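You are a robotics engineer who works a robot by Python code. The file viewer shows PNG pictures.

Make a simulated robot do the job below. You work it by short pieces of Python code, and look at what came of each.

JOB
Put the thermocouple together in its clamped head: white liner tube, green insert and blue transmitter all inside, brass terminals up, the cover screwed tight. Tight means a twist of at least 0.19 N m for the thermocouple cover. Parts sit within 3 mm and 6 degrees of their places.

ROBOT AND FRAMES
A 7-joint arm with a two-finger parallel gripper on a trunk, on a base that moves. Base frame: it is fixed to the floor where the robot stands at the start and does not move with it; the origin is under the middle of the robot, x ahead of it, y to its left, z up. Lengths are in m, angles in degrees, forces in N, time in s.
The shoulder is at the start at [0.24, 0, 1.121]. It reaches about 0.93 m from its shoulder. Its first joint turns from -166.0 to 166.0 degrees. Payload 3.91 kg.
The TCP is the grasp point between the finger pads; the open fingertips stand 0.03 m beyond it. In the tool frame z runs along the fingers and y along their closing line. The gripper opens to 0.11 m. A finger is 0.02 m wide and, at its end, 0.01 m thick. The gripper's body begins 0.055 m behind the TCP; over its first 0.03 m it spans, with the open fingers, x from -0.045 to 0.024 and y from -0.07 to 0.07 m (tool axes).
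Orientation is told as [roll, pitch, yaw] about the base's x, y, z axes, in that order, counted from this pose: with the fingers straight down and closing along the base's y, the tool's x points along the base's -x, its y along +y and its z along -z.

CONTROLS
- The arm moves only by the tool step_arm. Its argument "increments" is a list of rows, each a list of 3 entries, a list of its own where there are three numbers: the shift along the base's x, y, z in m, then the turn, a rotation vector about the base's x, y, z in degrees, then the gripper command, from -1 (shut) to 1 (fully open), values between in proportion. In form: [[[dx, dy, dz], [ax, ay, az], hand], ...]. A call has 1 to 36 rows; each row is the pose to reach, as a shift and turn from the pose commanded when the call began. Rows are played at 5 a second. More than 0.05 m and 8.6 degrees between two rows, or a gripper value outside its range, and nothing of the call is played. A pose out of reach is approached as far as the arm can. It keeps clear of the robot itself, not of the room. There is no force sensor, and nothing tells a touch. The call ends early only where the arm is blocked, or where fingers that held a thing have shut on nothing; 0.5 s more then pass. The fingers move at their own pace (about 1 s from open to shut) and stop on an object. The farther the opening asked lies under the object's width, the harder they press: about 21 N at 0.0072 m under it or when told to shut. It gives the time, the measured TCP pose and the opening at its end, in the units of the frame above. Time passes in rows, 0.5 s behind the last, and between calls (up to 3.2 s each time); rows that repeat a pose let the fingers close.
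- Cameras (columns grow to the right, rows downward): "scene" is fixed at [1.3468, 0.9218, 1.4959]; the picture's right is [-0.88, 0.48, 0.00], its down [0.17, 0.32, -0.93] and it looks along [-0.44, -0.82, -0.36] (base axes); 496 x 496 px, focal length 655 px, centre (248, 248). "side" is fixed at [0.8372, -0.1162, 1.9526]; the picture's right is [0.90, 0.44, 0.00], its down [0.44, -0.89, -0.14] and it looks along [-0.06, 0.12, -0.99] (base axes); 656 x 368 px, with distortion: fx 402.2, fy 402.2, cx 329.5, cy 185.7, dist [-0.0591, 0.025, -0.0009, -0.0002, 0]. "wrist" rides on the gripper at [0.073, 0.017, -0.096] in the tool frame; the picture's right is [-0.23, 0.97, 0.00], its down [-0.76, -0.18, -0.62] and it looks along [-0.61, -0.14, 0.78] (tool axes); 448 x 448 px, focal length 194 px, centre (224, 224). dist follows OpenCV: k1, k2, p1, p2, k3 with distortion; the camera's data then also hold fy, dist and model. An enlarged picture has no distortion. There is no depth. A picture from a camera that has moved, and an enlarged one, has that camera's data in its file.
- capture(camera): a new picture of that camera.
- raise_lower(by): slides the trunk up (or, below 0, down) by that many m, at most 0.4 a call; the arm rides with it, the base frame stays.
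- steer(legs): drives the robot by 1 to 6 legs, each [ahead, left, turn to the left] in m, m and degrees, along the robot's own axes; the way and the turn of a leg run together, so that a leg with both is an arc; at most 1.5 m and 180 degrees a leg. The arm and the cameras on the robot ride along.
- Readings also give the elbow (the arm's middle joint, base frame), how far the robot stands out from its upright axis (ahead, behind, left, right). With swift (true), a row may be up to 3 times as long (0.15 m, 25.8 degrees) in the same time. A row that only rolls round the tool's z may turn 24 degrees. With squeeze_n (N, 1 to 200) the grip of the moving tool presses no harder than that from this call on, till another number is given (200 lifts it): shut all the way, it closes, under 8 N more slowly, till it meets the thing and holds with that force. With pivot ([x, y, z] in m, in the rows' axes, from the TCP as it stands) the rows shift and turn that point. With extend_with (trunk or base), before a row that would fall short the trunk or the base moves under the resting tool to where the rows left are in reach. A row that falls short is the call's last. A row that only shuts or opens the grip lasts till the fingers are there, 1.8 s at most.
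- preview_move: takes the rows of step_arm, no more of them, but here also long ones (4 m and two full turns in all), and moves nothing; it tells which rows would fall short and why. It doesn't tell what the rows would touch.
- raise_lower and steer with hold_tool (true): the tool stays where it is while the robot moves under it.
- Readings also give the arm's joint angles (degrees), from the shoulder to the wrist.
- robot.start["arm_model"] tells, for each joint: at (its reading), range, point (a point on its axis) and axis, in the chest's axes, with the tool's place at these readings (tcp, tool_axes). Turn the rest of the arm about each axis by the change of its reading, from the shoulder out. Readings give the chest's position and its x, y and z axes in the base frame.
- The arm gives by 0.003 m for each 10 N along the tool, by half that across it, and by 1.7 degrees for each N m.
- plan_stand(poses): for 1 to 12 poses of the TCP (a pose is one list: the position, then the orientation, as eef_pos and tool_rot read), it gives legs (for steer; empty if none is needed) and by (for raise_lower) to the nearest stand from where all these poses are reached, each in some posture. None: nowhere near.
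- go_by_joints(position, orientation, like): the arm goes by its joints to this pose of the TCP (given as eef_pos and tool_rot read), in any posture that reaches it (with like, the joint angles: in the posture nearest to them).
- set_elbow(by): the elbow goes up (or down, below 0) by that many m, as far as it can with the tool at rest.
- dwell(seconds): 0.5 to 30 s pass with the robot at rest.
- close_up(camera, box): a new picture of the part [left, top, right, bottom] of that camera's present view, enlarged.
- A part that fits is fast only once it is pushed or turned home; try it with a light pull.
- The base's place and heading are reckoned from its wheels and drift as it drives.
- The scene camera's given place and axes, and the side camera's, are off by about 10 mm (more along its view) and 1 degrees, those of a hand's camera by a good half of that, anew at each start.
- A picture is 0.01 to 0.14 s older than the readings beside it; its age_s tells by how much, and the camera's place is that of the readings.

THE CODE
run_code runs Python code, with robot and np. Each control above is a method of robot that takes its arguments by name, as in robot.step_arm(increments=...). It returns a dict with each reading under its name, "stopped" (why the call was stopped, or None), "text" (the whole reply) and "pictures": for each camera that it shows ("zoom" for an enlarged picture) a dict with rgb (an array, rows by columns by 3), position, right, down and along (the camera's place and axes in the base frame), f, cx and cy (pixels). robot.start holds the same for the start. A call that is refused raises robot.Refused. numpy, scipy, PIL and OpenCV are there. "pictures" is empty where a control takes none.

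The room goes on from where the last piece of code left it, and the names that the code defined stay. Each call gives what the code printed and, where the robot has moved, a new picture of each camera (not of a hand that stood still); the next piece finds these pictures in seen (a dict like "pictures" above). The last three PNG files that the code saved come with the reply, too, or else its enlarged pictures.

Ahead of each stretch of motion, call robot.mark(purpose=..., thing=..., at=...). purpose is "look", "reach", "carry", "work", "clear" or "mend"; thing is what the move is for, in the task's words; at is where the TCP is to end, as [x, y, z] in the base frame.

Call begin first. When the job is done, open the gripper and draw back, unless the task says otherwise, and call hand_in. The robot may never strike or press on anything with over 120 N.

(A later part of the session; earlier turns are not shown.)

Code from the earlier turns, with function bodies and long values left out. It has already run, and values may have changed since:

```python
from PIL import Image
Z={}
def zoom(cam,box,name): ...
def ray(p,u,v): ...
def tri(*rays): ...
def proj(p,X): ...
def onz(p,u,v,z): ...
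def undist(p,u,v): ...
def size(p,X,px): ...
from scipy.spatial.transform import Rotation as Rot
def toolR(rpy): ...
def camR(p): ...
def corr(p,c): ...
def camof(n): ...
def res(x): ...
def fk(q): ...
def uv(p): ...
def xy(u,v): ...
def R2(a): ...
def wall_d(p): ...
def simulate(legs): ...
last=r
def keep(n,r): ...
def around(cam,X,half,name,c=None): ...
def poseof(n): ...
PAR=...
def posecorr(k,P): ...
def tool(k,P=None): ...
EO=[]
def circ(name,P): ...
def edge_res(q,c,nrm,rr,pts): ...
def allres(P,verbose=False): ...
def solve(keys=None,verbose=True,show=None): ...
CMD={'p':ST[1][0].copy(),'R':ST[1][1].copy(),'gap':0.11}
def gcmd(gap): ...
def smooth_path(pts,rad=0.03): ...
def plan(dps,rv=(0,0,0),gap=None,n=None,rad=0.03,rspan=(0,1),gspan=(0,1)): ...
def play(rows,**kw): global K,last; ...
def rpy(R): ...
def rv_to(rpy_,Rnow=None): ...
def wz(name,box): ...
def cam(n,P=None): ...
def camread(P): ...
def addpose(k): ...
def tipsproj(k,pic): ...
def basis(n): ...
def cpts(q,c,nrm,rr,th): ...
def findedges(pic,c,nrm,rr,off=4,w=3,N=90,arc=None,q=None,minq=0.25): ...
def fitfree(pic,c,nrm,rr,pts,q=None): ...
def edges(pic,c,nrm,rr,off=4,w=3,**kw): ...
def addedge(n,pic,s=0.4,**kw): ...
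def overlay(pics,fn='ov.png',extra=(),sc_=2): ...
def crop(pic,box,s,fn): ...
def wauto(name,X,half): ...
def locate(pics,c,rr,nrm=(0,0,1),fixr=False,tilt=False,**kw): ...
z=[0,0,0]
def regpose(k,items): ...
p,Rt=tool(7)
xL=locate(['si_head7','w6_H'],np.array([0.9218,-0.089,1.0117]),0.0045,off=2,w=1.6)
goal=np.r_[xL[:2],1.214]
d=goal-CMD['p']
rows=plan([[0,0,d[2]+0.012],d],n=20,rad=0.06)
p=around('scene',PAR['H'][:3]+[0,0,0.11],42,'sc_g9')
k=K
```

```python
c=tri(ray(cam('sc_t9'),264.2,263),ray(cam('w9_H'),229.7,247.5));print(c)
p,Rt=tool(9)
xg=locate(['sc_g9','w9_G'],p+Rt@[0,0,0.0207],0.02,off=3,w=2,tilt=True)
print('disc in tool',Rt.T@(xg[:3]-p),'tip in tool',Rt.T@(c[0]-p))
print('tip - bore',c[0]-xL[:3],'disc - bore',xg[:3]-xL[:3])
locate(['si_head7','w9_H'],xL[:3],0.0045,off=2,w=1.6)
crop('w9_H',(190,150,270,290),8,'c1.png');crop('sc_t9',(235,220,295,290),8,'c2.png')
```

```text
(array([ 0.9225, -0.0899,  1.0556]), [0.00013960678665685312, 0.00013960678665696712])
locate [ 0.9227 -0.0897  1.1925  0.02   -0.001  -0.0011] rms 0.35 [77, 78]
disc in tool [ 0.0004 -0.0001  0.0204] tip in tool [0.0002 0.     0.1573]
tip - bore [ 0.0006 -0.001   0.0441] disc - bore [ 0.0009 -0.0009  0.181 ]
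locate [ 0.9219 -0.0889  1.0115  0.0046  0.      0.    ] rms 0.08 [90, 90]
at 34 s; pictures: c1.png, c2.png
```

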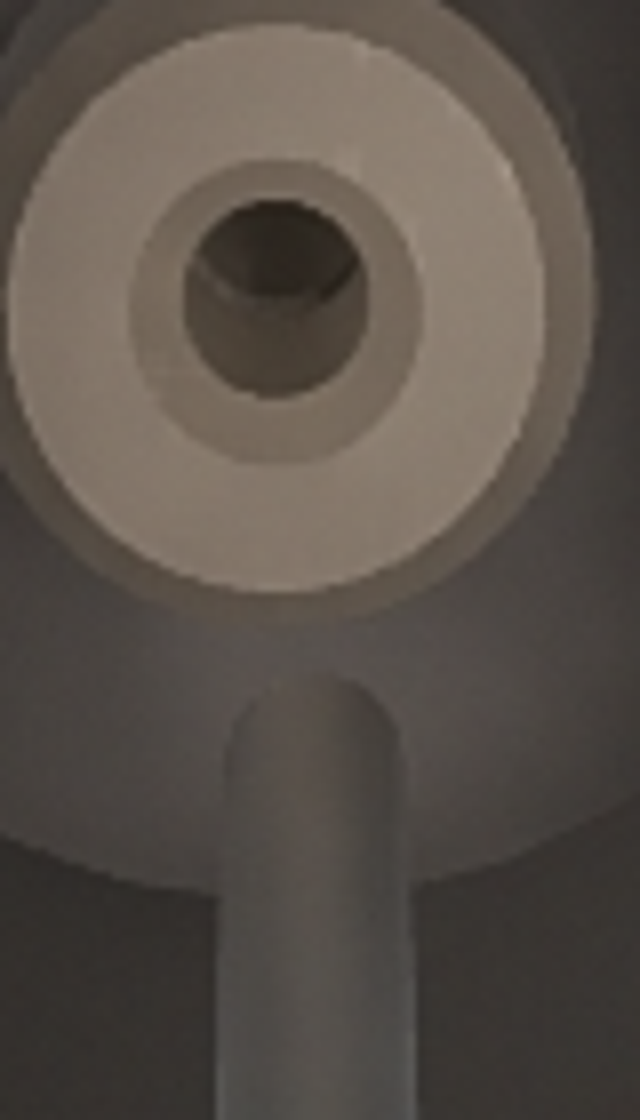

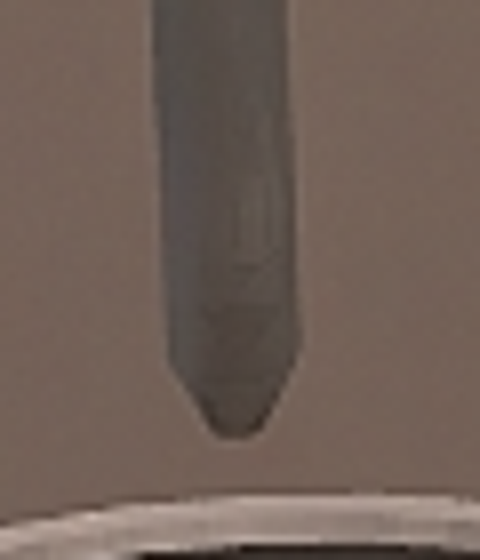

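```python
robot.mark(purpose='carry',thing='green insert',at=[0.9219,-0.0892,1.0715])
dz=1.0715-tool(9)[0][2]
rows=plan([[-0.0007,0.0007,-0.02],[-0.0007,0.0007,dz]],n=20)
r=play(rows);addpose(K);k=K
def headpics():
    k=K
    wauto('T',PAR['T'][:3],38);wauto('rack',[0.72,-0.04,0.9],50);wauto('hb',[0.93,-0.08,0.857],38)
    around('scene',PAR['H'][:3]+[0,0,0.0],42,'sc_g%d'%k);wauto('H',PAR['H'][:3],52)
headpics()
regpose(k,[('h1','w%d_hb'%k,{}),('h3','w%d_hb'%k,{}),('T','w%d_T'%k,{}),('r1','w%d_rack'%k,{}),('r3','w%d_rack'%k,{})])
p,Rt=tool(k)
xg=locate(['sc_g%d'%k,'w%d_H'%k],p+Rt@[0,0,0.0204],0.02,off=3,w=2,tilt=True);print(Rt.T@(xg[:3]-p),xg[:3]-PAR['H'][:3])
```

```text
pose 10 stopped None
clock: 38.0
eef_pos: [0.9218, -0.0886, 1.071]
tool_rot: [-0.1, 0.0, -119.9]
finger_gap: 0.0386
joint angles: [63.4, 104.7, -80.4, 95.8, -74.2, 97.8, -85.7]
elbow: [0.6155, 0.0951, 1.2186]
joints allow a turn about the tool's z of: [260.0, -80.0]
trunk travel left (down, up): [-0.636, 0.046]
robot x, y, heading: [0.6619, 0.6107, -60.1]
stands out: [0.798, 0.34, 0.34, 0.366]
chest position: [0.7296, 0.4899, 1.1213]
chest axes: [[0.4961, -0.8682, -0.0001], [0.8682, 0.4961, 0.0], [0.0, -0.0001, 1.0]]
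cmd [ 0.9211 -0.0881  1.0726] [   0.    0. -120.]
h1 w10_hb 90 d mm [0.11 0.92 0.  ] r 3.99 med 0.18
cost 91.14978086263562
h1 w10_hb 90 d mm [ 0. -0.  0.] r 4.0 med 0.19
h3 w10_hb 90 d mm [-0.08 -0.01  0.  ] r 3.99 med 0.19
T w10_T 70 d mm [-0.26 -0.24  0.  ] r 20.46 med 0.19
r1 w10_rack 90 d mm [0.47 0.18 0.  ] r 4.19 med 0.2
r3 w10_rack 90 d mm [0.29 0.2  0.  ] r 4.2 med 0.2
cost 96.71190111827923
p10 [ 0.0002 -0.001   0.001   0.0004  0.0004  0.0009] [0.13 0.22 0.07 1.01 0.5  0.21]
tool 10 [ 0.922  -0.0896  1.072 ] [  -0.1304    0.0083 -119.8456] minus cmd [ 0.0008 -0.0014 -0.0006]
locate [ 0.9221 -0.0892  1.0515  0.02   -0.0008 -0.0014] rms 0.22 [81, 80]
[ 0.0004 -0.      0.0205] [0.0003 0.0001 0.0128]
at 38 s; pictures: scene, wrist, side, w10_hb.png, sc_g10.png, w10_H.png
```

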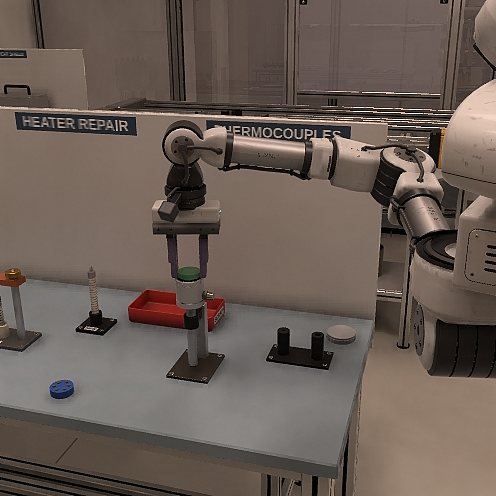

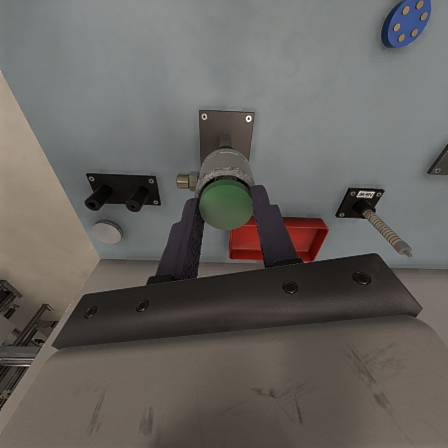

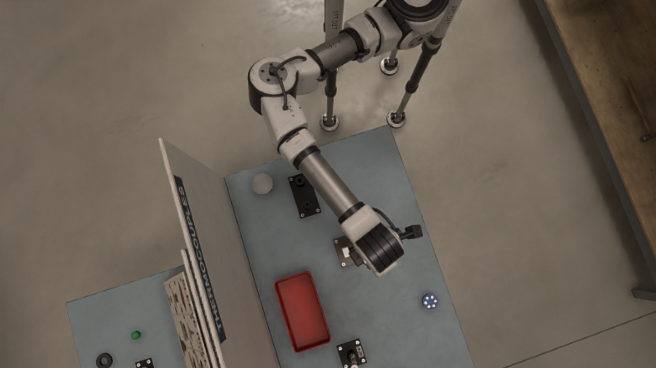

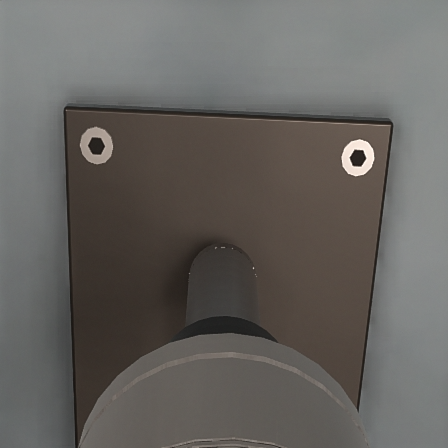

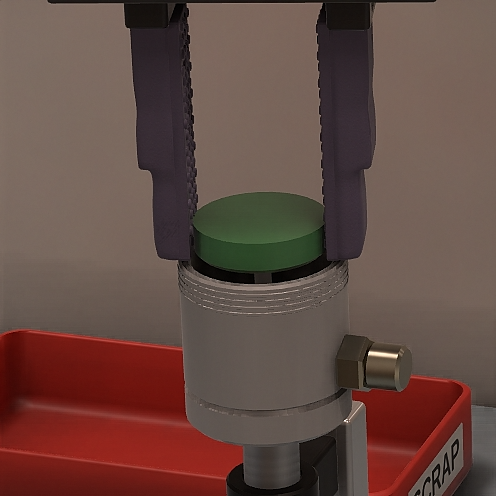

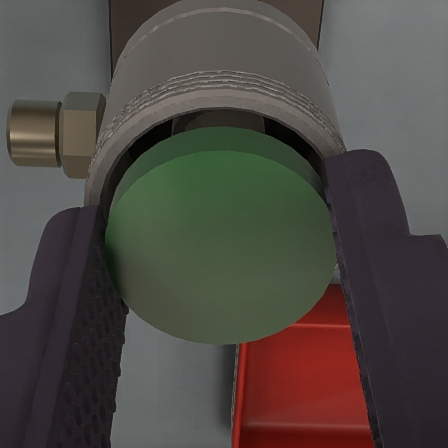

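```python
robot.mark(purpose='clear',thing='green insert',at=[0.922,-0.0896,1.072])
r=play([[z,z,gcmd(0.044)],[z,z,gcmd(0.052)]]);addpose(K);k=K
headpics()
regpose(k,[('h1','w%d_hb'%k,{}),('h3','w%d_hb'%k,{}),('T','w%d_T'%k,{}),('r1','w%d_rack'%k,{}),('r3','w%d_rack'%k,{}),('H','w%d_H'%k,{'arc':[(200,340)],'off':0,'w':3})])
overlay(['sc_g%d'%k,'w%d_H'%k],extra=[([0.9219,-0.089,1.021],[0,0,1],0.02)])
```

```text
pose 11 stopped None
clock: 39.4
eef_pos: [0.9217, -0.0886, 1.071]
tool_rot: [-0.1, 0.0, -119.9]
finger_gap: 0.0516
joint angles: [63.5, 104.7, -80.4, 95.8, -74.2, 97.8, -85.7]
elbow: [0.6165, 0.0941, 1.2191]
joints allow a turn about the tool's z of: [260.0, -80.0]
trunk travel left (down, up): [-0.636, 0.046]
robot x, y, heading: [0.6619, 0.6108, -60.1]
stands out: [0.798, 0.34, 0.34, 0.366]
chest position: [0.7296, 0.4899, 1.1213]
chest axes: [[0.4961, -0.8682, 0.0], [0.8682, 0.4961, 0.0], [0.0, 0.0, 1.0]]
cmd [ 0.9211 -0.0881  1.0726] [   0.    0. -120.]
h1 w11_hb 90 d mm [0.07 0.89 0.  ] r 4.0 med 0.18
cost 99.59213827631004
h1 w11_hb 90 d mm [ 0.   -0.01  0.  ] r 4.0 med 0.17
h3 w11_hb 90 d mm [-0.07 -0.03  0.  ] r 3.99 med 0.19
T w11_T 70 d mm [-0.24 -0.22  0.  ] r 20.46 med 0.19
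r1 w11_rack 90 d mm [0.43 0.17 0.  ] r 4.19 med 0.19
r3 w11_rack 90 d mm [0.28 0.15 0.  ] r 4.19 med 0.2
H w11_H 33 d mm [-0.07  0.1   0.  ] r 21.36 med 0.15
cost 105.28012008191124
p11 [ 0.0002 -0.0009  0.0009  0.0002  0.0004  0.0008] [0.08 0.1  0.07 0.45 0.33 0.2 ]
tool 11 [ 0.9219 -0.0895  1.0719] [  -0.1249   -0.0018 -119.8549] minus cmd [ 0.0008 -0.0013 -0.0006]
at 39 s; pictures: scene, wrist, side, sc_g11.png, w11_H.png, ov.png
```

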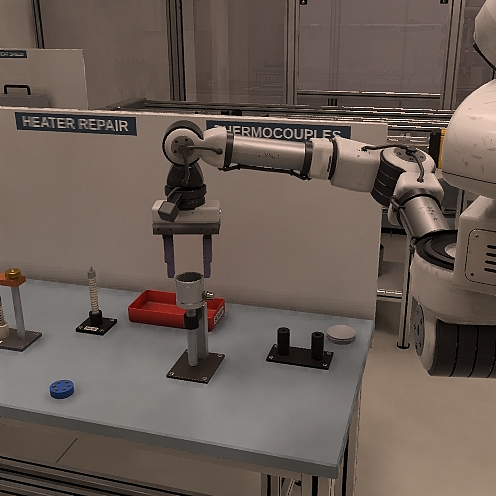

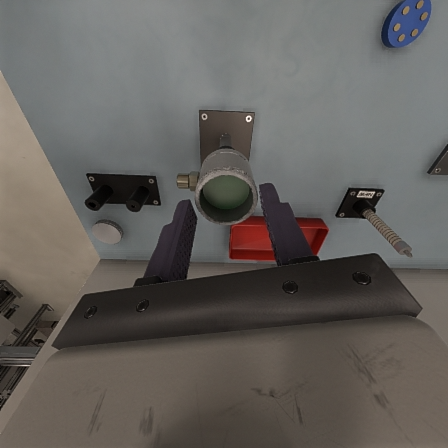

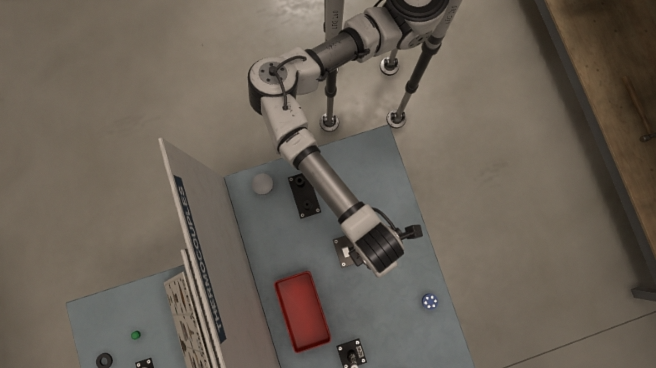

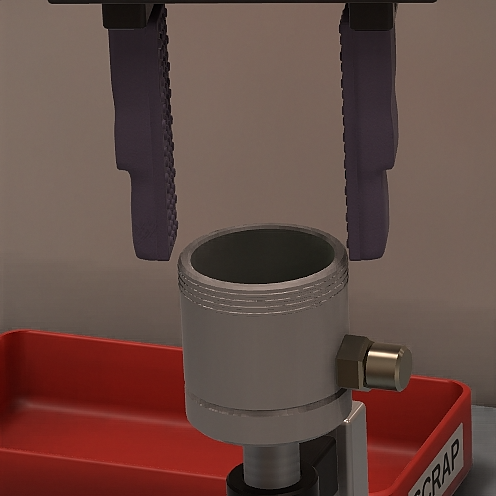

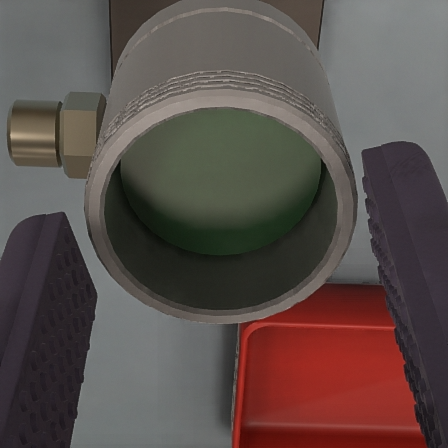

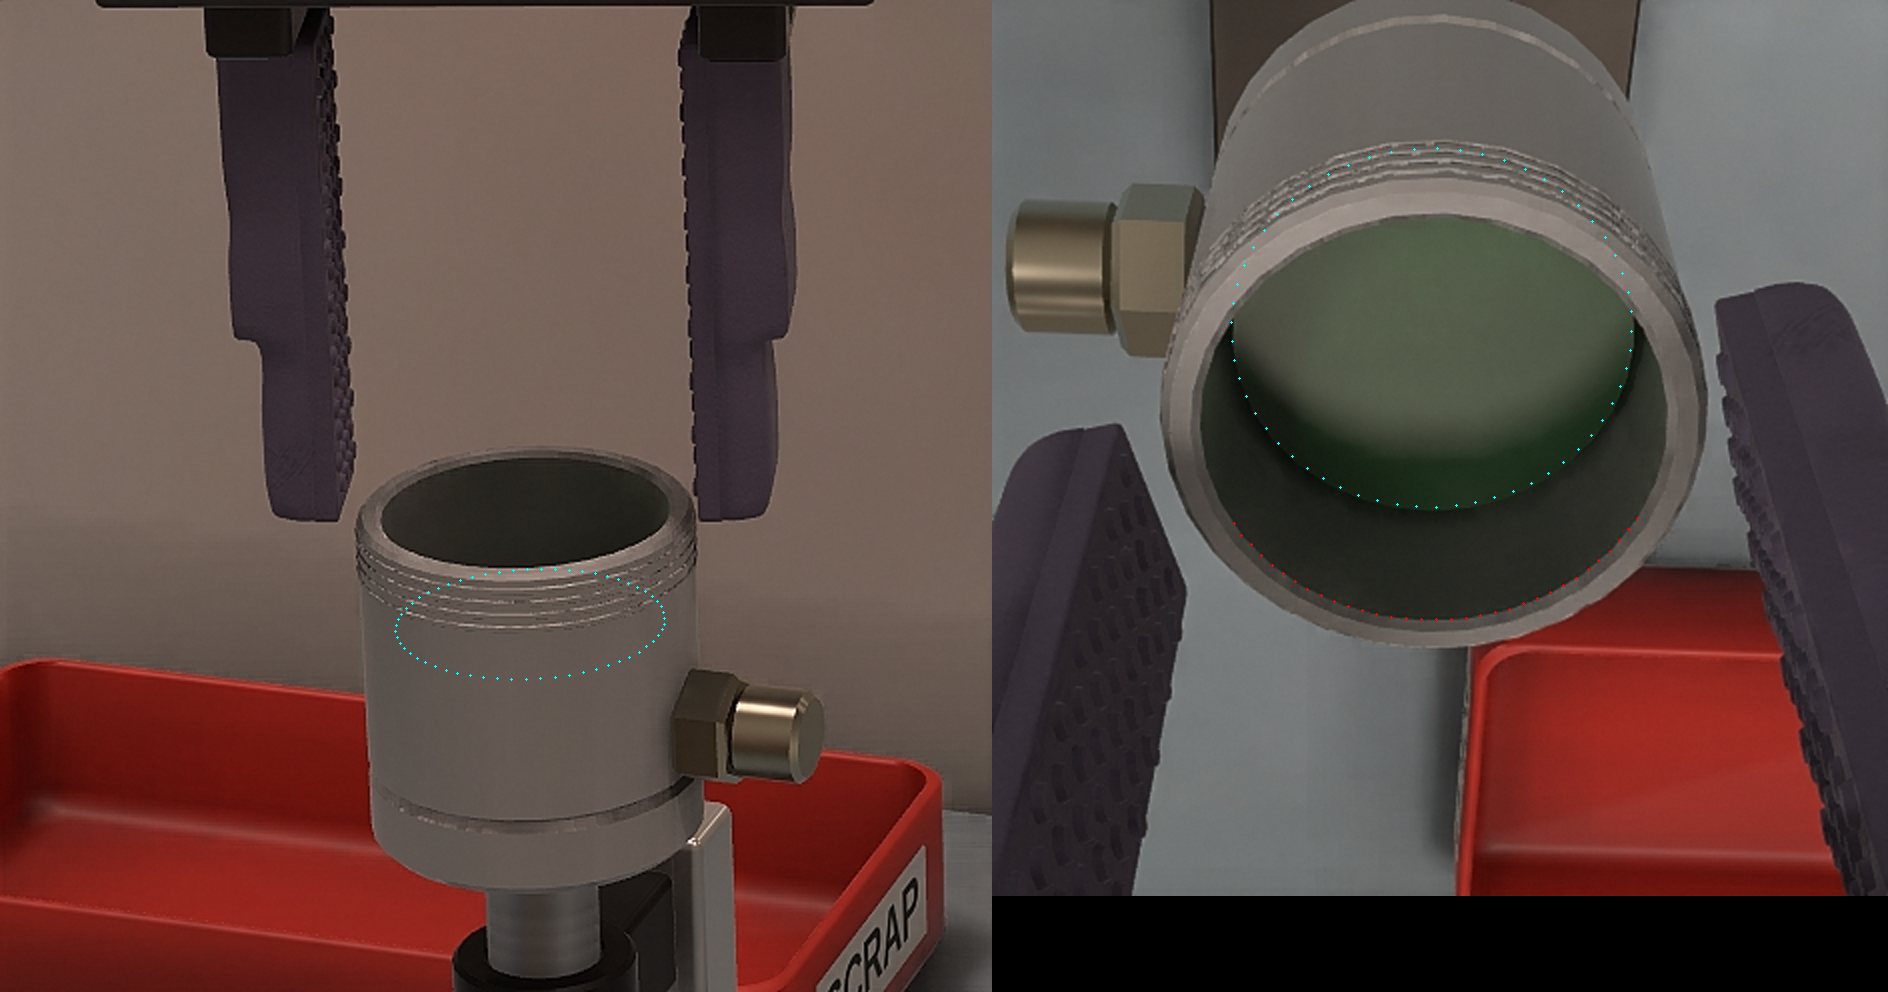

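```python
def chest(r): 
    A=np.array(r['chest axes']).T;return np.array(r['chest position']),A
def fkw(q,r,dzz=0):
    c,A=chest(r);p,Rm,pts=fk(q);c=c+[0,0,dzz];return c+A@p,A@Rm,pts@A.T+c
def simpath(q,r,rows,dzz=0):
    q=np.array(q,float);p0,Rr0,_=fkw(q,r,dzz);out=[]
    for row in rows:
        pt=p0+row[0];Rt=Rot.from_rotvec(row[1],degrees=True).as_matrix()@Rr0
        for it in range(12):
            p,Rm,pts=fkw(q,r,dzz);e=np.r_[pt-p,Rot.from_matrix(Rt@Rm.T).as_rotvec()]
            J=np.zeros((6,7))
            for j in range(7):
                dq=q.copy();dq[j]+=.01;p2,R2_,_=fkw(dq,r,dzz);J[:,j]=np.r_[p2-p,Rot.from_matrix(R2_@Rm.T).as_rotvec()]/.01
            q+=np.linalg.pinv(J)@e*(0.4 if it<8 else 1)
        out.append((q.copy(),fkw(q,r,dzz)[2]))
    return out
def head_clear(pts):
    m=9
    for a,b in((pts[1],pts[3]),(pts[3],pts[5])):
        for s in np.linspace(0,1,40):
            x=a+(b-a)*s;m=min(m,np.hypot(max(0,np.linalg.norm(x[:2]-PAR['H'][:2])-0.026),max(0,x[2]-1.04)))
    return m
goal=PAR['T'][:3]+[0,0,0.023];d=goal-tool(K)[0]
rows=plan([[0,0,0.025],[d[0]*0.35,d[1]*0.35,0.02],[d[0],d[1],d[2]+0.07],d],gap=0.064,n=18,rad=0.04,gspan=(0.2,0.6))
for q,pts in simpath(last['joint angles'],last,rows)[::-1][::3][::-1]: print(np.round(q),pts[3],round(head_clear(pts),3))
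```

```text
[ 62. 106. -79.  93. -73.  99. -86.] [0.6252 0.0939 1.2285] 0.246
[ 52. 106. -82.  86. -74.  99. -84.] [0.6836 0.071  1.2279] 0.232
[ 40. 103. -88.  77. -78.  95. -83.] [0.7487 0.0516 1.2008] 0.183
[ 29.  97. -92.  65. -82.  91. -84.] [0.818  0.0464 1.1667] 0.137
[ 26.  93. -95.  61. -85.  87. -85.] [0.8407 0.0469 1.1342] 0.1
[ 25.  91. -96.  61. -86.  85. -85.] [0.8416 0.0468 1.1218] 0.086
at 39 s; pictures: none, as the robot has not moved
```

```python
robot.mark(purpose='reach',thing='blue transmitter',at=goal.tolist())
d=goal+[0,0,0.035]-tool(K)[0]
rows=plan([[0,0,0.025],[d[0]*0.35,d[1]*0.35,0.02],[d[0],d[1],d[2]+0.04],d],gap=0.062,n=16,rad=0.04,gspan=(0.2,0.6))
r=play(rows);addpose(K);k=K
zoom('scene',[120,170,330,330],'sc_arm');around('scene',PAR['T'][:3]+[0,0,0.02],42,'sc_g%d'%k);wauto('T',PAR['T'][:3],50)
regpose(k,[('T','w%d_T'%k,{})])
p,Rt=tool(k);print('T - tool',PAR['T'][:3]-p)
```

```text
pose 12 stopped None
clock: 43.0
eef_pos: [1.1507, -0.1381, 0.9216]
tool_rot: [0.0, 0.1, -119.9]
finger_gap: 0.0627
joint angles: [25.7, 93.4, -94.8, 61.2, -84.4, 87.4, -85.2]
elbow: [0.8397, 0.0461, 1.1414]
joints allow a turn about the tool's z of: [260.0, -80.0]
trunk travel left (down, up): [-0.636, 0.046]
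robot x, y, heading: [0.6618, 0.6108, -60.1]
stands out: [0.954, 0.34, 0.34, 0.34]
chest position: [0.7296, 0.4899, 1.1213]
chest axes: [[0.4961, -0.8682, 0.0], [0.8682, 0.4961, 0.0], [-0.0001, 0.0, 1.0]]
cmd [ 1.1517 -0.1361  0.922 ] [   0.    0. -120.]
T w12_T 86 d mm [-0.38 -0.71  0.  ] r 20.4 med 0.18
cost 110.03991526632679
T w12_T 86 d mm [ 0.   -0.01  0.  ] r 20.48 med 0.19
cost 110.03668713449122
p12 [ 0.0006  0.0009  0.0007  0.0007  0.     -0.0006] [0.13 0.13 0.29 1.17 1.17 1.2 ]
tool 12 [ 1.1513 -0.1372  0.9223] [  -0.0208    0.136  -119.9323] minus cmd [-0.0004 -0.0011  0.0002]
T - tool [ 0.0011 -0.0002 -0.0589]
at 43 s; pictures: scene, wrist, side, sc_arm.png, sc_g12.png, w12_T.png
```

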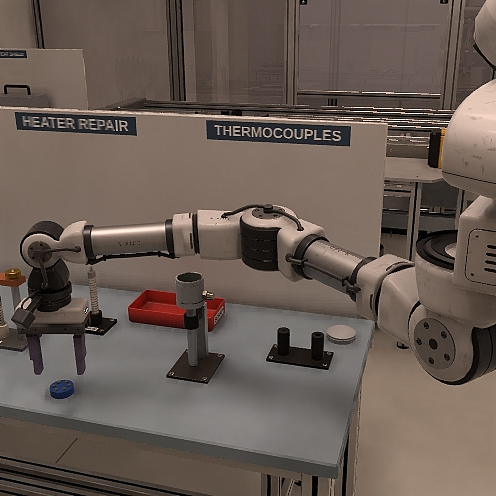

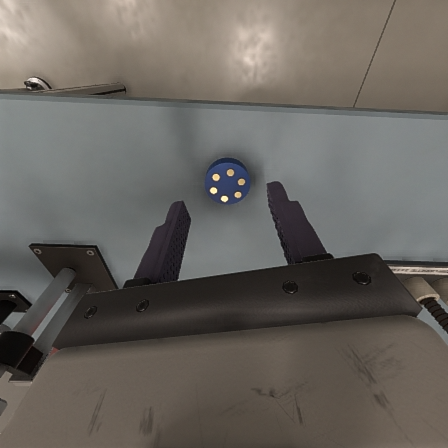

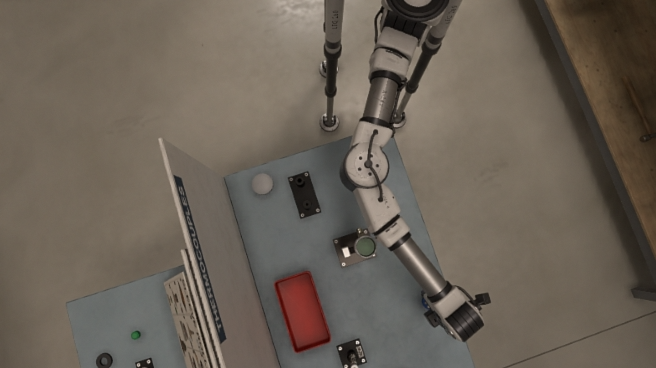

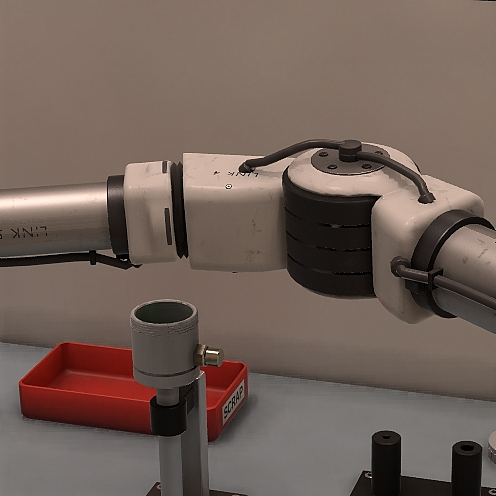

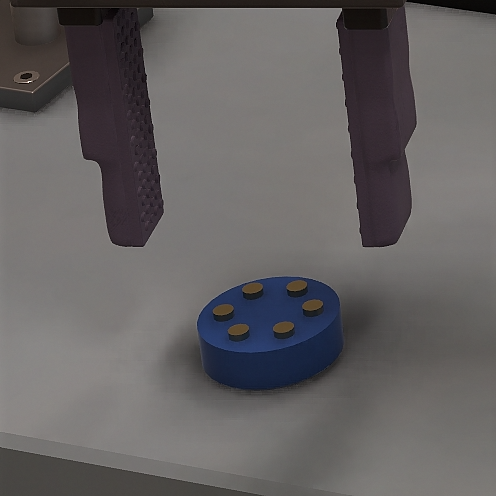

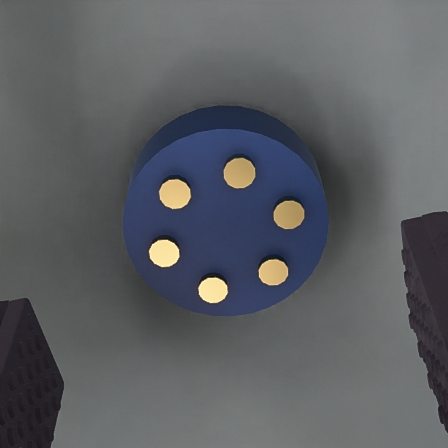

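```python
tipsproj(12,'sc_g12')
zoom('side',[310,217,410,273],'si_head12')
d=goal-tool(K)[0]
rows=plan([[d[0],d[1],d[2]*0.4],d],gap=0.052,n=6)
rows+=[[rows[-1][0],[0,0,0],-1]]
r=play(rows,squeeze_n=15);addpose(K);k=K
around('scene',PAR['T'][:3]+[0,0,0.02],42,'sc_g%d'%k);wauto('T',PAR['T'][:3],52)
xt=locate(['sc_g%d'%k,'w%d_T'%k],PAR['T'][:3],0.0205,off=8,w=2,tilt=True);p,Rt=tool(k);print(Rt.T@(xt[:3]-p))
```

```text
sc_g12 (-1, -1) [379.3 211.9]
sc_g12 (-1, 1) [163.7 211.3]
sc_g12 (1, -1) [362.2 246.8]
sc_g12 (1, 1) [143.1 246.3]
pose 13 stopped None
clock: 45.1
eef_pos: [1.1526, -0.1361, 0.885]
tool_rot: [0.0, -0.1, -119.8]
finger_gap: 0.0394
joint angles: [25.3, 90.7, -96.6, 60.9, -86.2, 84.6, -85.0]
elbow: [0.8423, 0.046, 1.1213]
joints allow a turn about the tool's z of: [260.0, -80.0]
trunk travel left (down, up): [-0.636, 0.046]
robot x, y, heading: [0.6619, 0.6107, -60.1]
stands out: [0.954, 0.34, 0.34, 0.34]
chest position: [0.7296, 0.4899, 1.1213]
chest axes: [[0.4961, -0.8682, 0.0], [0.8682, 0.4961, 0.0], [0.0, 0.0, 1.0]]
cmd [ 1.1528 -0.1363  0.8862] [   0.    0. -120.]
locate [ 1.1525 -0.1364  0.8641  0.0203  0.0004  0.0023] rms 0.21 [69, 77]
[-0.0002  0.      0.0209]
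at 45 s; pictures: scene, wrist, side, si_head12.png, sc_g13.png, w13_T.png
```

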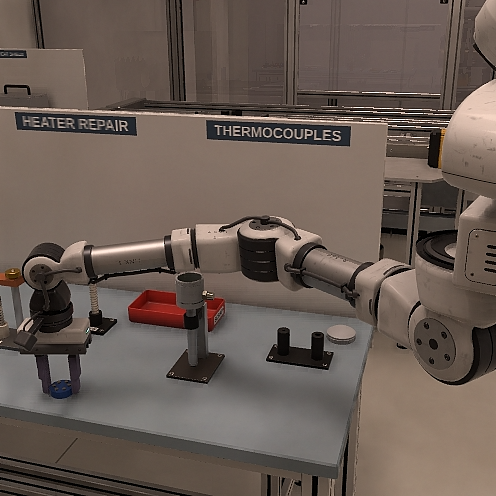

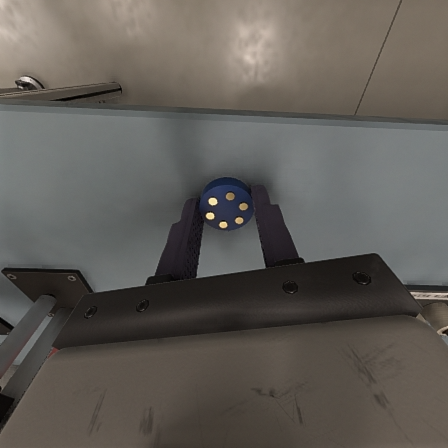

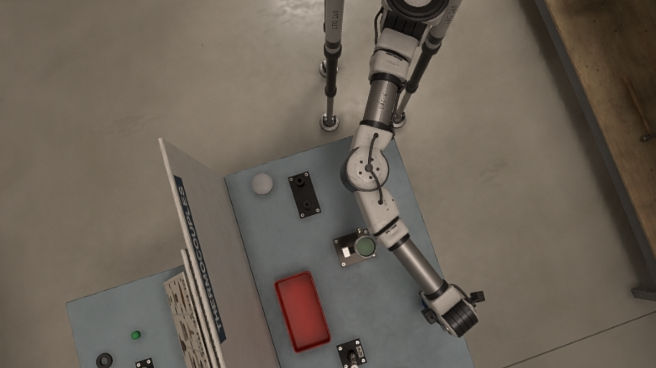

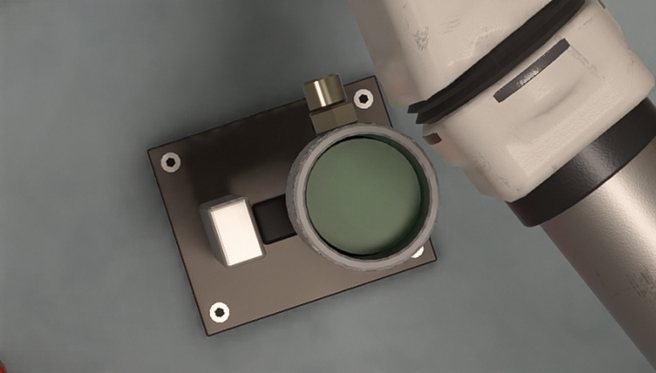

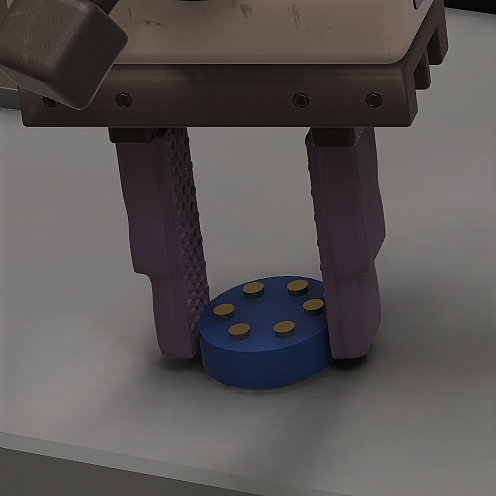

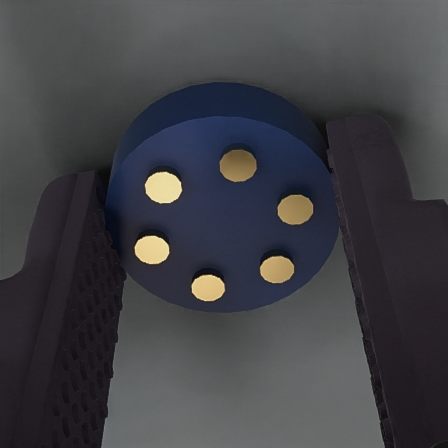

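```python
robot.mark(purpose='carry',thing='blue transmitter',at=[0.9218,-0.0893,1.071])
d=np.array([0.9218-0.0003,-0.0893+0.0005,1.085])-CMD['p']
rows=plan([[0,0,0.08],[d[0]*0.4,d[1]*0.4,d[2]+0.025],[d[0],d[1],d[2]+0.02],d],n=17,rad=0.05)
print([round(head_clear(pts),3) for q,pts in simpath(last['joint angles'],last,rows)])
r=play(rows);addpose(K);k=K
def headpics():
    k=K
    wauto('rack',[0.72,-0.04,0.9],50);wauto('hb',[0.93,-0.08,0.857],38)
    around('scene',PAR['H'][:3]+[0,0,0.0],42,'sc_g%d'%k);wauto('H',PAR['H'][:3]+[0,0,0.005],52)
headpics()
regpose(k,[('h1','w%d_hb'%k,{}),('h3','w%d_hb'%k,{}),('r1','w%d_rack'%k,{}),('r3','w%d_rack'%k,{}),('C','w%d_rack'%k,{})])
p,Rt=tool(k)
xt=locate(['sc_g%d'%k,'w%d_H'%k],p+Rt@[0,0,0.021],0.0205,off=4,w=2,tilt=True);print(Rt.T@(xt[:3]-p),xt[:3]-PAR['H'][:3])
```

```text
[np.float64(0.088), np.float64(0.093), np.float64(0.103), np.float64(0.117), np.float64(0.133), np.float64(0.151), np.float64(0.17), np.float64(0.192), np.float64(0.215), np.float64(0.233), np.float64(0.243), np.float64(0.248), np.float64(0.252), np.float64(0.254), np.float64(0.251), np.float64(0.243), np.float64(0.24)]
pose 14 stopped None
clock: 48.8
eef_pos: [0.9198, -0.0887, 1.0841]
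tool_rot: [0.1, -0.1, -119.9]
finger_gap: 0.0394
joint angles: [63.5, 105.6, -79.4, 95.1, -73.4, 98.8, -86.0]
elbow: [0.619, 0.0936, 1.2251]
joints allow a turn about the tool's z of: [260.0, -80.0]
trunk travel left (down, up): [-0.636, 0.046]
robot x, y, heading: [0.6619, 0.6108, -60.1]
stands out: [0.797, 0.34, 0.34, 0.365]
chest position: [0.7296, 0.4899, 1.1213]
chest axes: [[0.4961, -0.8682, 0.0], [0.8682, 0.4961, 0.0001], [-0.0001, 0.0, 1.0]]
cmd [ 0.9215 -0.0888  1.085 ] [   0.    0. -120.]
h1 w14_hb 90 d mm [-0.1  -0.05  0.  ] r 3.99 med 0.2
cost 124.73216011527545
h1 w14_hb 90 d mm [ 0.01 -0.01  0.  ] r 4.0 med 0.19
h3 w14_hb 90 d mm [-0.01 -0.01  0.  ] r 3.99 med 0.18
r1 w14_rack 90 d mm [ 0.36 -0.06  0.  ] r 4.19 med 0.19
r3 w14_rack 90 d mm [0.22 0.04 0.  ] r 4.18 med 0.01
C w14_rack 90 d mm [0.34 0.02 0.  ] r 28.92 med 0.03
cost 128.99081905342268
p14 [ 0.0009 -0.0003  0.0008  0.0019  0.0028  0.0013] [0.16 0.24 0.23 0.99 0.77 0.33]
tool 14 [ 0.9207 -0.089   1.0849] [  -0.0947   -0.0843 -119.825 ] minus cmd [-0.0008 -0.0002 -0.0001]
locate [ 0.9206 -0.0893  1.0641  0.0203  0.0009  0.0019] rms 0.25 [75, 79]
[-0.0002  0.0001  0.0208] [-0.0012  0.      0.0254]
at 49 s; pictures: scene, wrist, side, w14_hb.png, sc_g14.png, w14_H.png
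```

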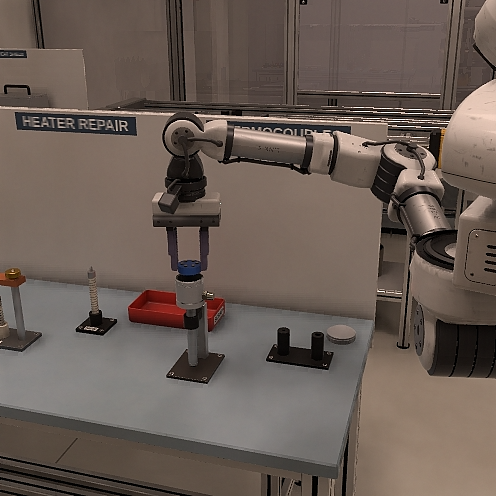

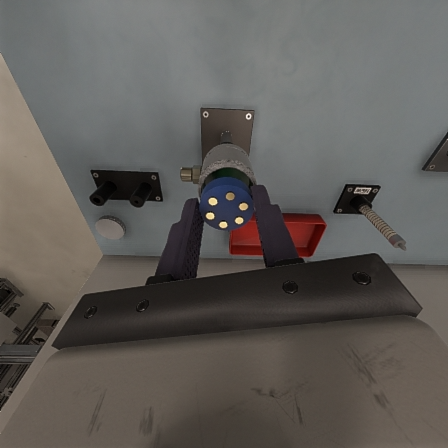

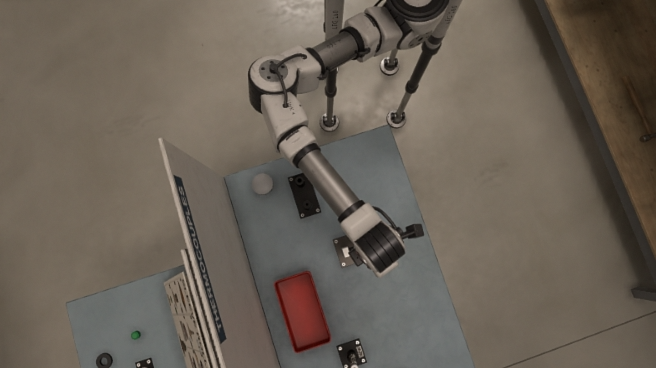

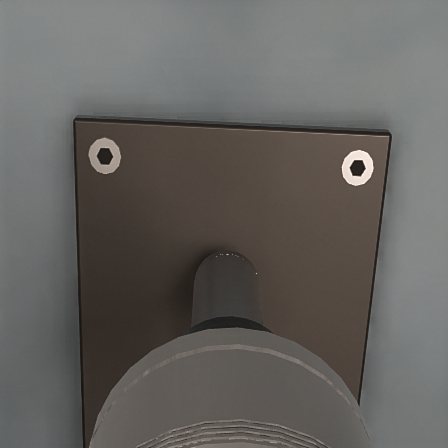

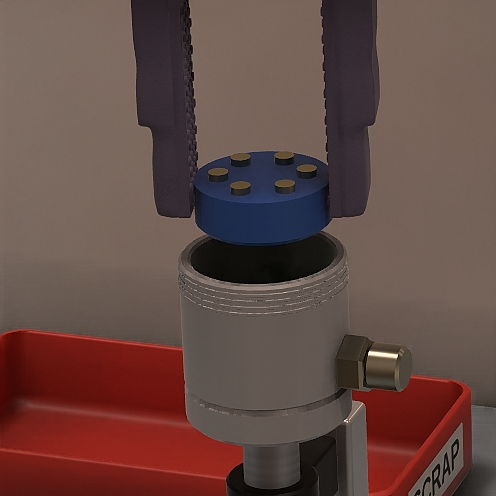

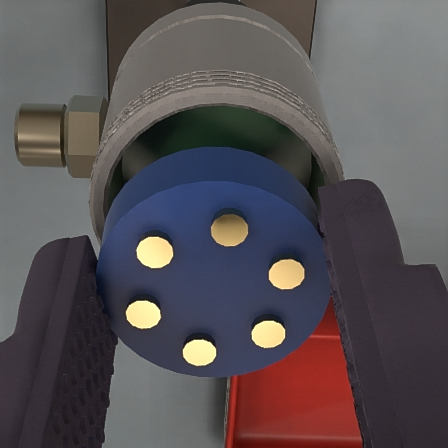

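```python
rows=plan([[0.0009,0,-0.005],[0.0009,0,-0.0138]],n=7)
r=play(rows);addpose(K);k=K
headpics()
def reghead(k): regpose(k,[('h1','w%d_hb'%k,{}),('h3','w%d_hb'%k,{}),('r1','w%d_rack'%k,{}),('r3','w%d_rack'%k,{}),('C','w%d_rack'%k,{})])
reghead(k)
p,Rt=tool(k)
xt=locate(['sc_g%d'%k,'w%d_H'%k],p+Rt@[0,0,0.021],0.0205,off=4,w=2,tilt=True);print(Rt.T@(xt[:3]-p),xt[:3]-PAR['H'][:3])
```

```text
pose 15 stopped None
clock: 50.5
eef_pos: [0.923, -0.0896, 1.071]
tool_rot: [0.0, -0.1, -119.9]
finger_gap: 0.0394
joint angles: [63.5, 104.6, -80.5, 96.0, -74.4, 97.7, -85.6]
elbow: [0.6153, 0.0967, 1.2182]
joints allow a turn about the tool's z of: [260.0, -80.0]
trunk travel left (down, up): [-0.636, 0.046]
robot x, y, heading: [0.6619, 0.6108, -60.1]
stands out: [0.798, 0.34, 0.34, 0.366]
chest position: [0.7296, 0.4899, 1.1213]
chest axes: [[0.4961, -0.8682, 0.0], [0.8682, 0.4961, 0.0], [0.0, 0.0, 1.0]]
cmd [ 0.9224 -0.0888  1.0712] [   0.    0. -120.]
h1 w15_hb 90 d mm [ 1.5  -0.82  0.  ] r 4.0 med 0.19
cost 131.48669232978008
h1 w15_hb 90 d mm [ 0.   -0.01  0.  ] r 4.0 med 0.19
h3 w15_hb 90 d mm [ 0.06 -0.1   0.  ] r 4.0 med 0.18
r1 w15_rack 90 d mm [-0.11  0.22  0.  ] r 4.18 med 0.2
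r3 w15_rack 90 d mm [-0.1   0.07  0.  ] r 4.17 med 0.18
C w15_rack 90 d mm [-0.43  0.22  0.  ] r 29.0 med 0.18
cost 135.83515331321578
p15 [-0.0012  0.0006 -0.0004  0.001   0.0016  0.0013] [0.15 0.22 0.22 0.98 0.75 0.32]
tool 15 [ 0.9218 -0.089   1.0706] [  -0.1063   -0.0957 -119.825 ] minus cmd [-0.0006 -0.0002 -0.0006]
locate [ 0.9213 -0.0898  1.0488  0.0205  0.0012 -0.0014] rms 0.29 [77, 79]
[-0.0009 -0.0001  0.0218] [-0.0006 -0.0005  0.0101]
at 51 s; pictures: scene, wrist, side, w15_hb.png, sc_g15.png, w15_H.png
```

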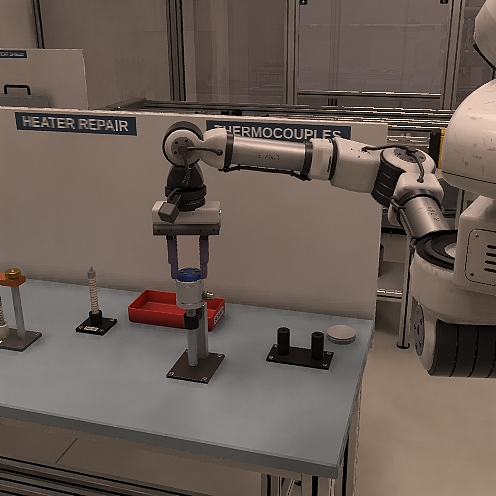

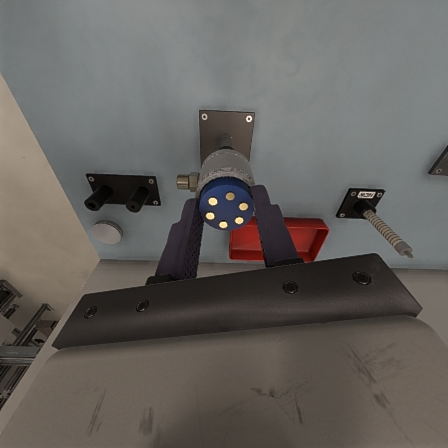

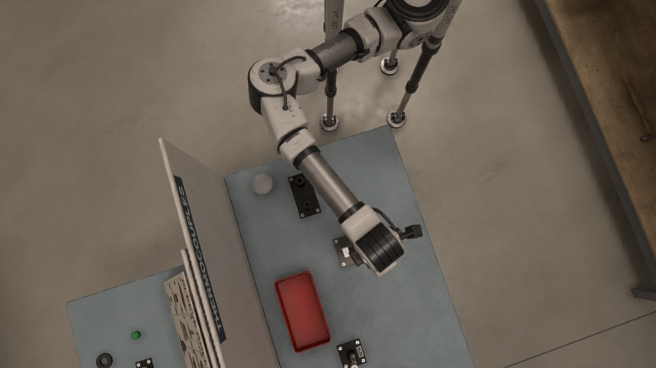

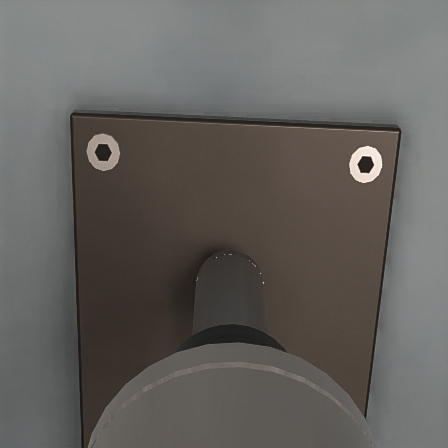

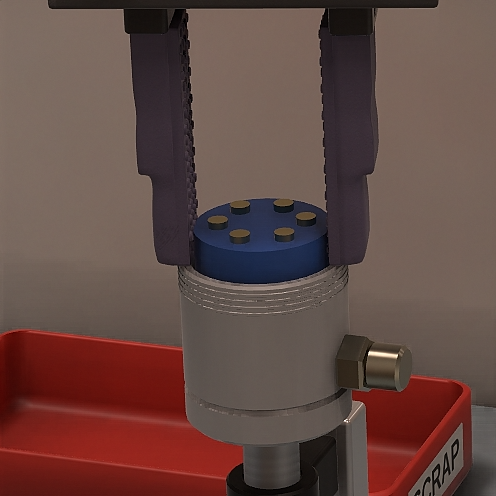

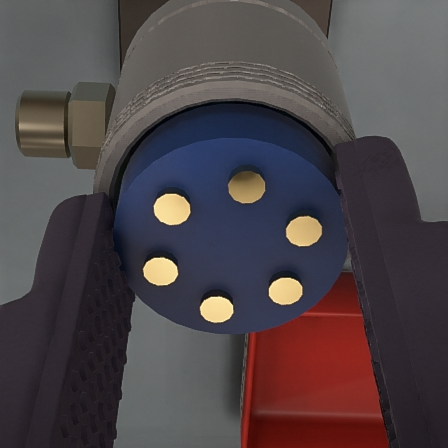

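```python
robot.mark(purpose='clear',thing='blue transmitter',at=[0.9218,-0.089,1.0706])
r=play([[z,z,gcmd(0.046)],[z,z,gcmd(0.054)]]);addpose(K);k=K
headpics();reghead(k)
overlay(['sc_g%d'%k,'w%d_H'%k],extra=[([0.9218,-0.0893,1.0355],[0,0,1],0.0205)])
```

```text
pose 16 stopped None
clock: 51.7
eef_pos: [0.923, -0.0896, 1.071]
tool_rot: [0.0, -0.1, -119.9]
finger_gap: 0.0545
joint angles: [63.5, 104.6, -80.5, 96.0, -74.4, 97.7, -85.6]
elbow: [0.6153, 0.0967, 1.2182]
joints allow a turn about the tool's z of: [260.0, -80.0]
trunk travel left (down, up): [-0.636, 0.046]
robot x, y, heading: [0.6619, 0.6108, -60.1]
stands out: [0.798, 0.34, 0.34, 0.366]
chest position: [0.7296, 0.4899, 1.1213]
chest axes: [[0.4961, -0.8682, 0.0], [0.8682, 0.4961, 0.0], [0.0, 0.0, 1.0]]
cmd [ 0.9224 -0.0888  1.0712] [   0.    0. -120.]
h1 w16_hb 90 d mm [ 1.39 -0.74  0.  ] r 4.01 med 0.19
cost 137.9800101443973
h1 w16_hb 90 d mm [ 0.   -0.01  0.  ] r 4.02 med 0.18
h3 w16_hb 90 d mm [ 0.08 -0.12  0.  ] r 4.0 med 0.19
r1 w16_rack 90 d mm [-0.19  0.25  0.  ] r 4.19 med 0.19
r3 w16_rack 90 d mm [-0.11  0.1   0.  ] r 4.22 med 0.01
C w16_rack 90 d mm [-0.5   0.17  0.  ] r 29.01 med 0.01
cost 142.94030311539822
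p16 [-0.0011  0.0006 -0.0005  0.0008  0.0015  0.0013] [0.15 0.22 0.22 0.98 0.75 0.32]
tool 16 [ 0.9219 -0.089   1.0705] [  -0.0957   -0.1038 -119.8263] minus cmd [-0.0005 -0.0002 -0.0007]
at 52 s; pictures: scene, wrist, side, sc_g16.png, w16_H.png, ov.png
```

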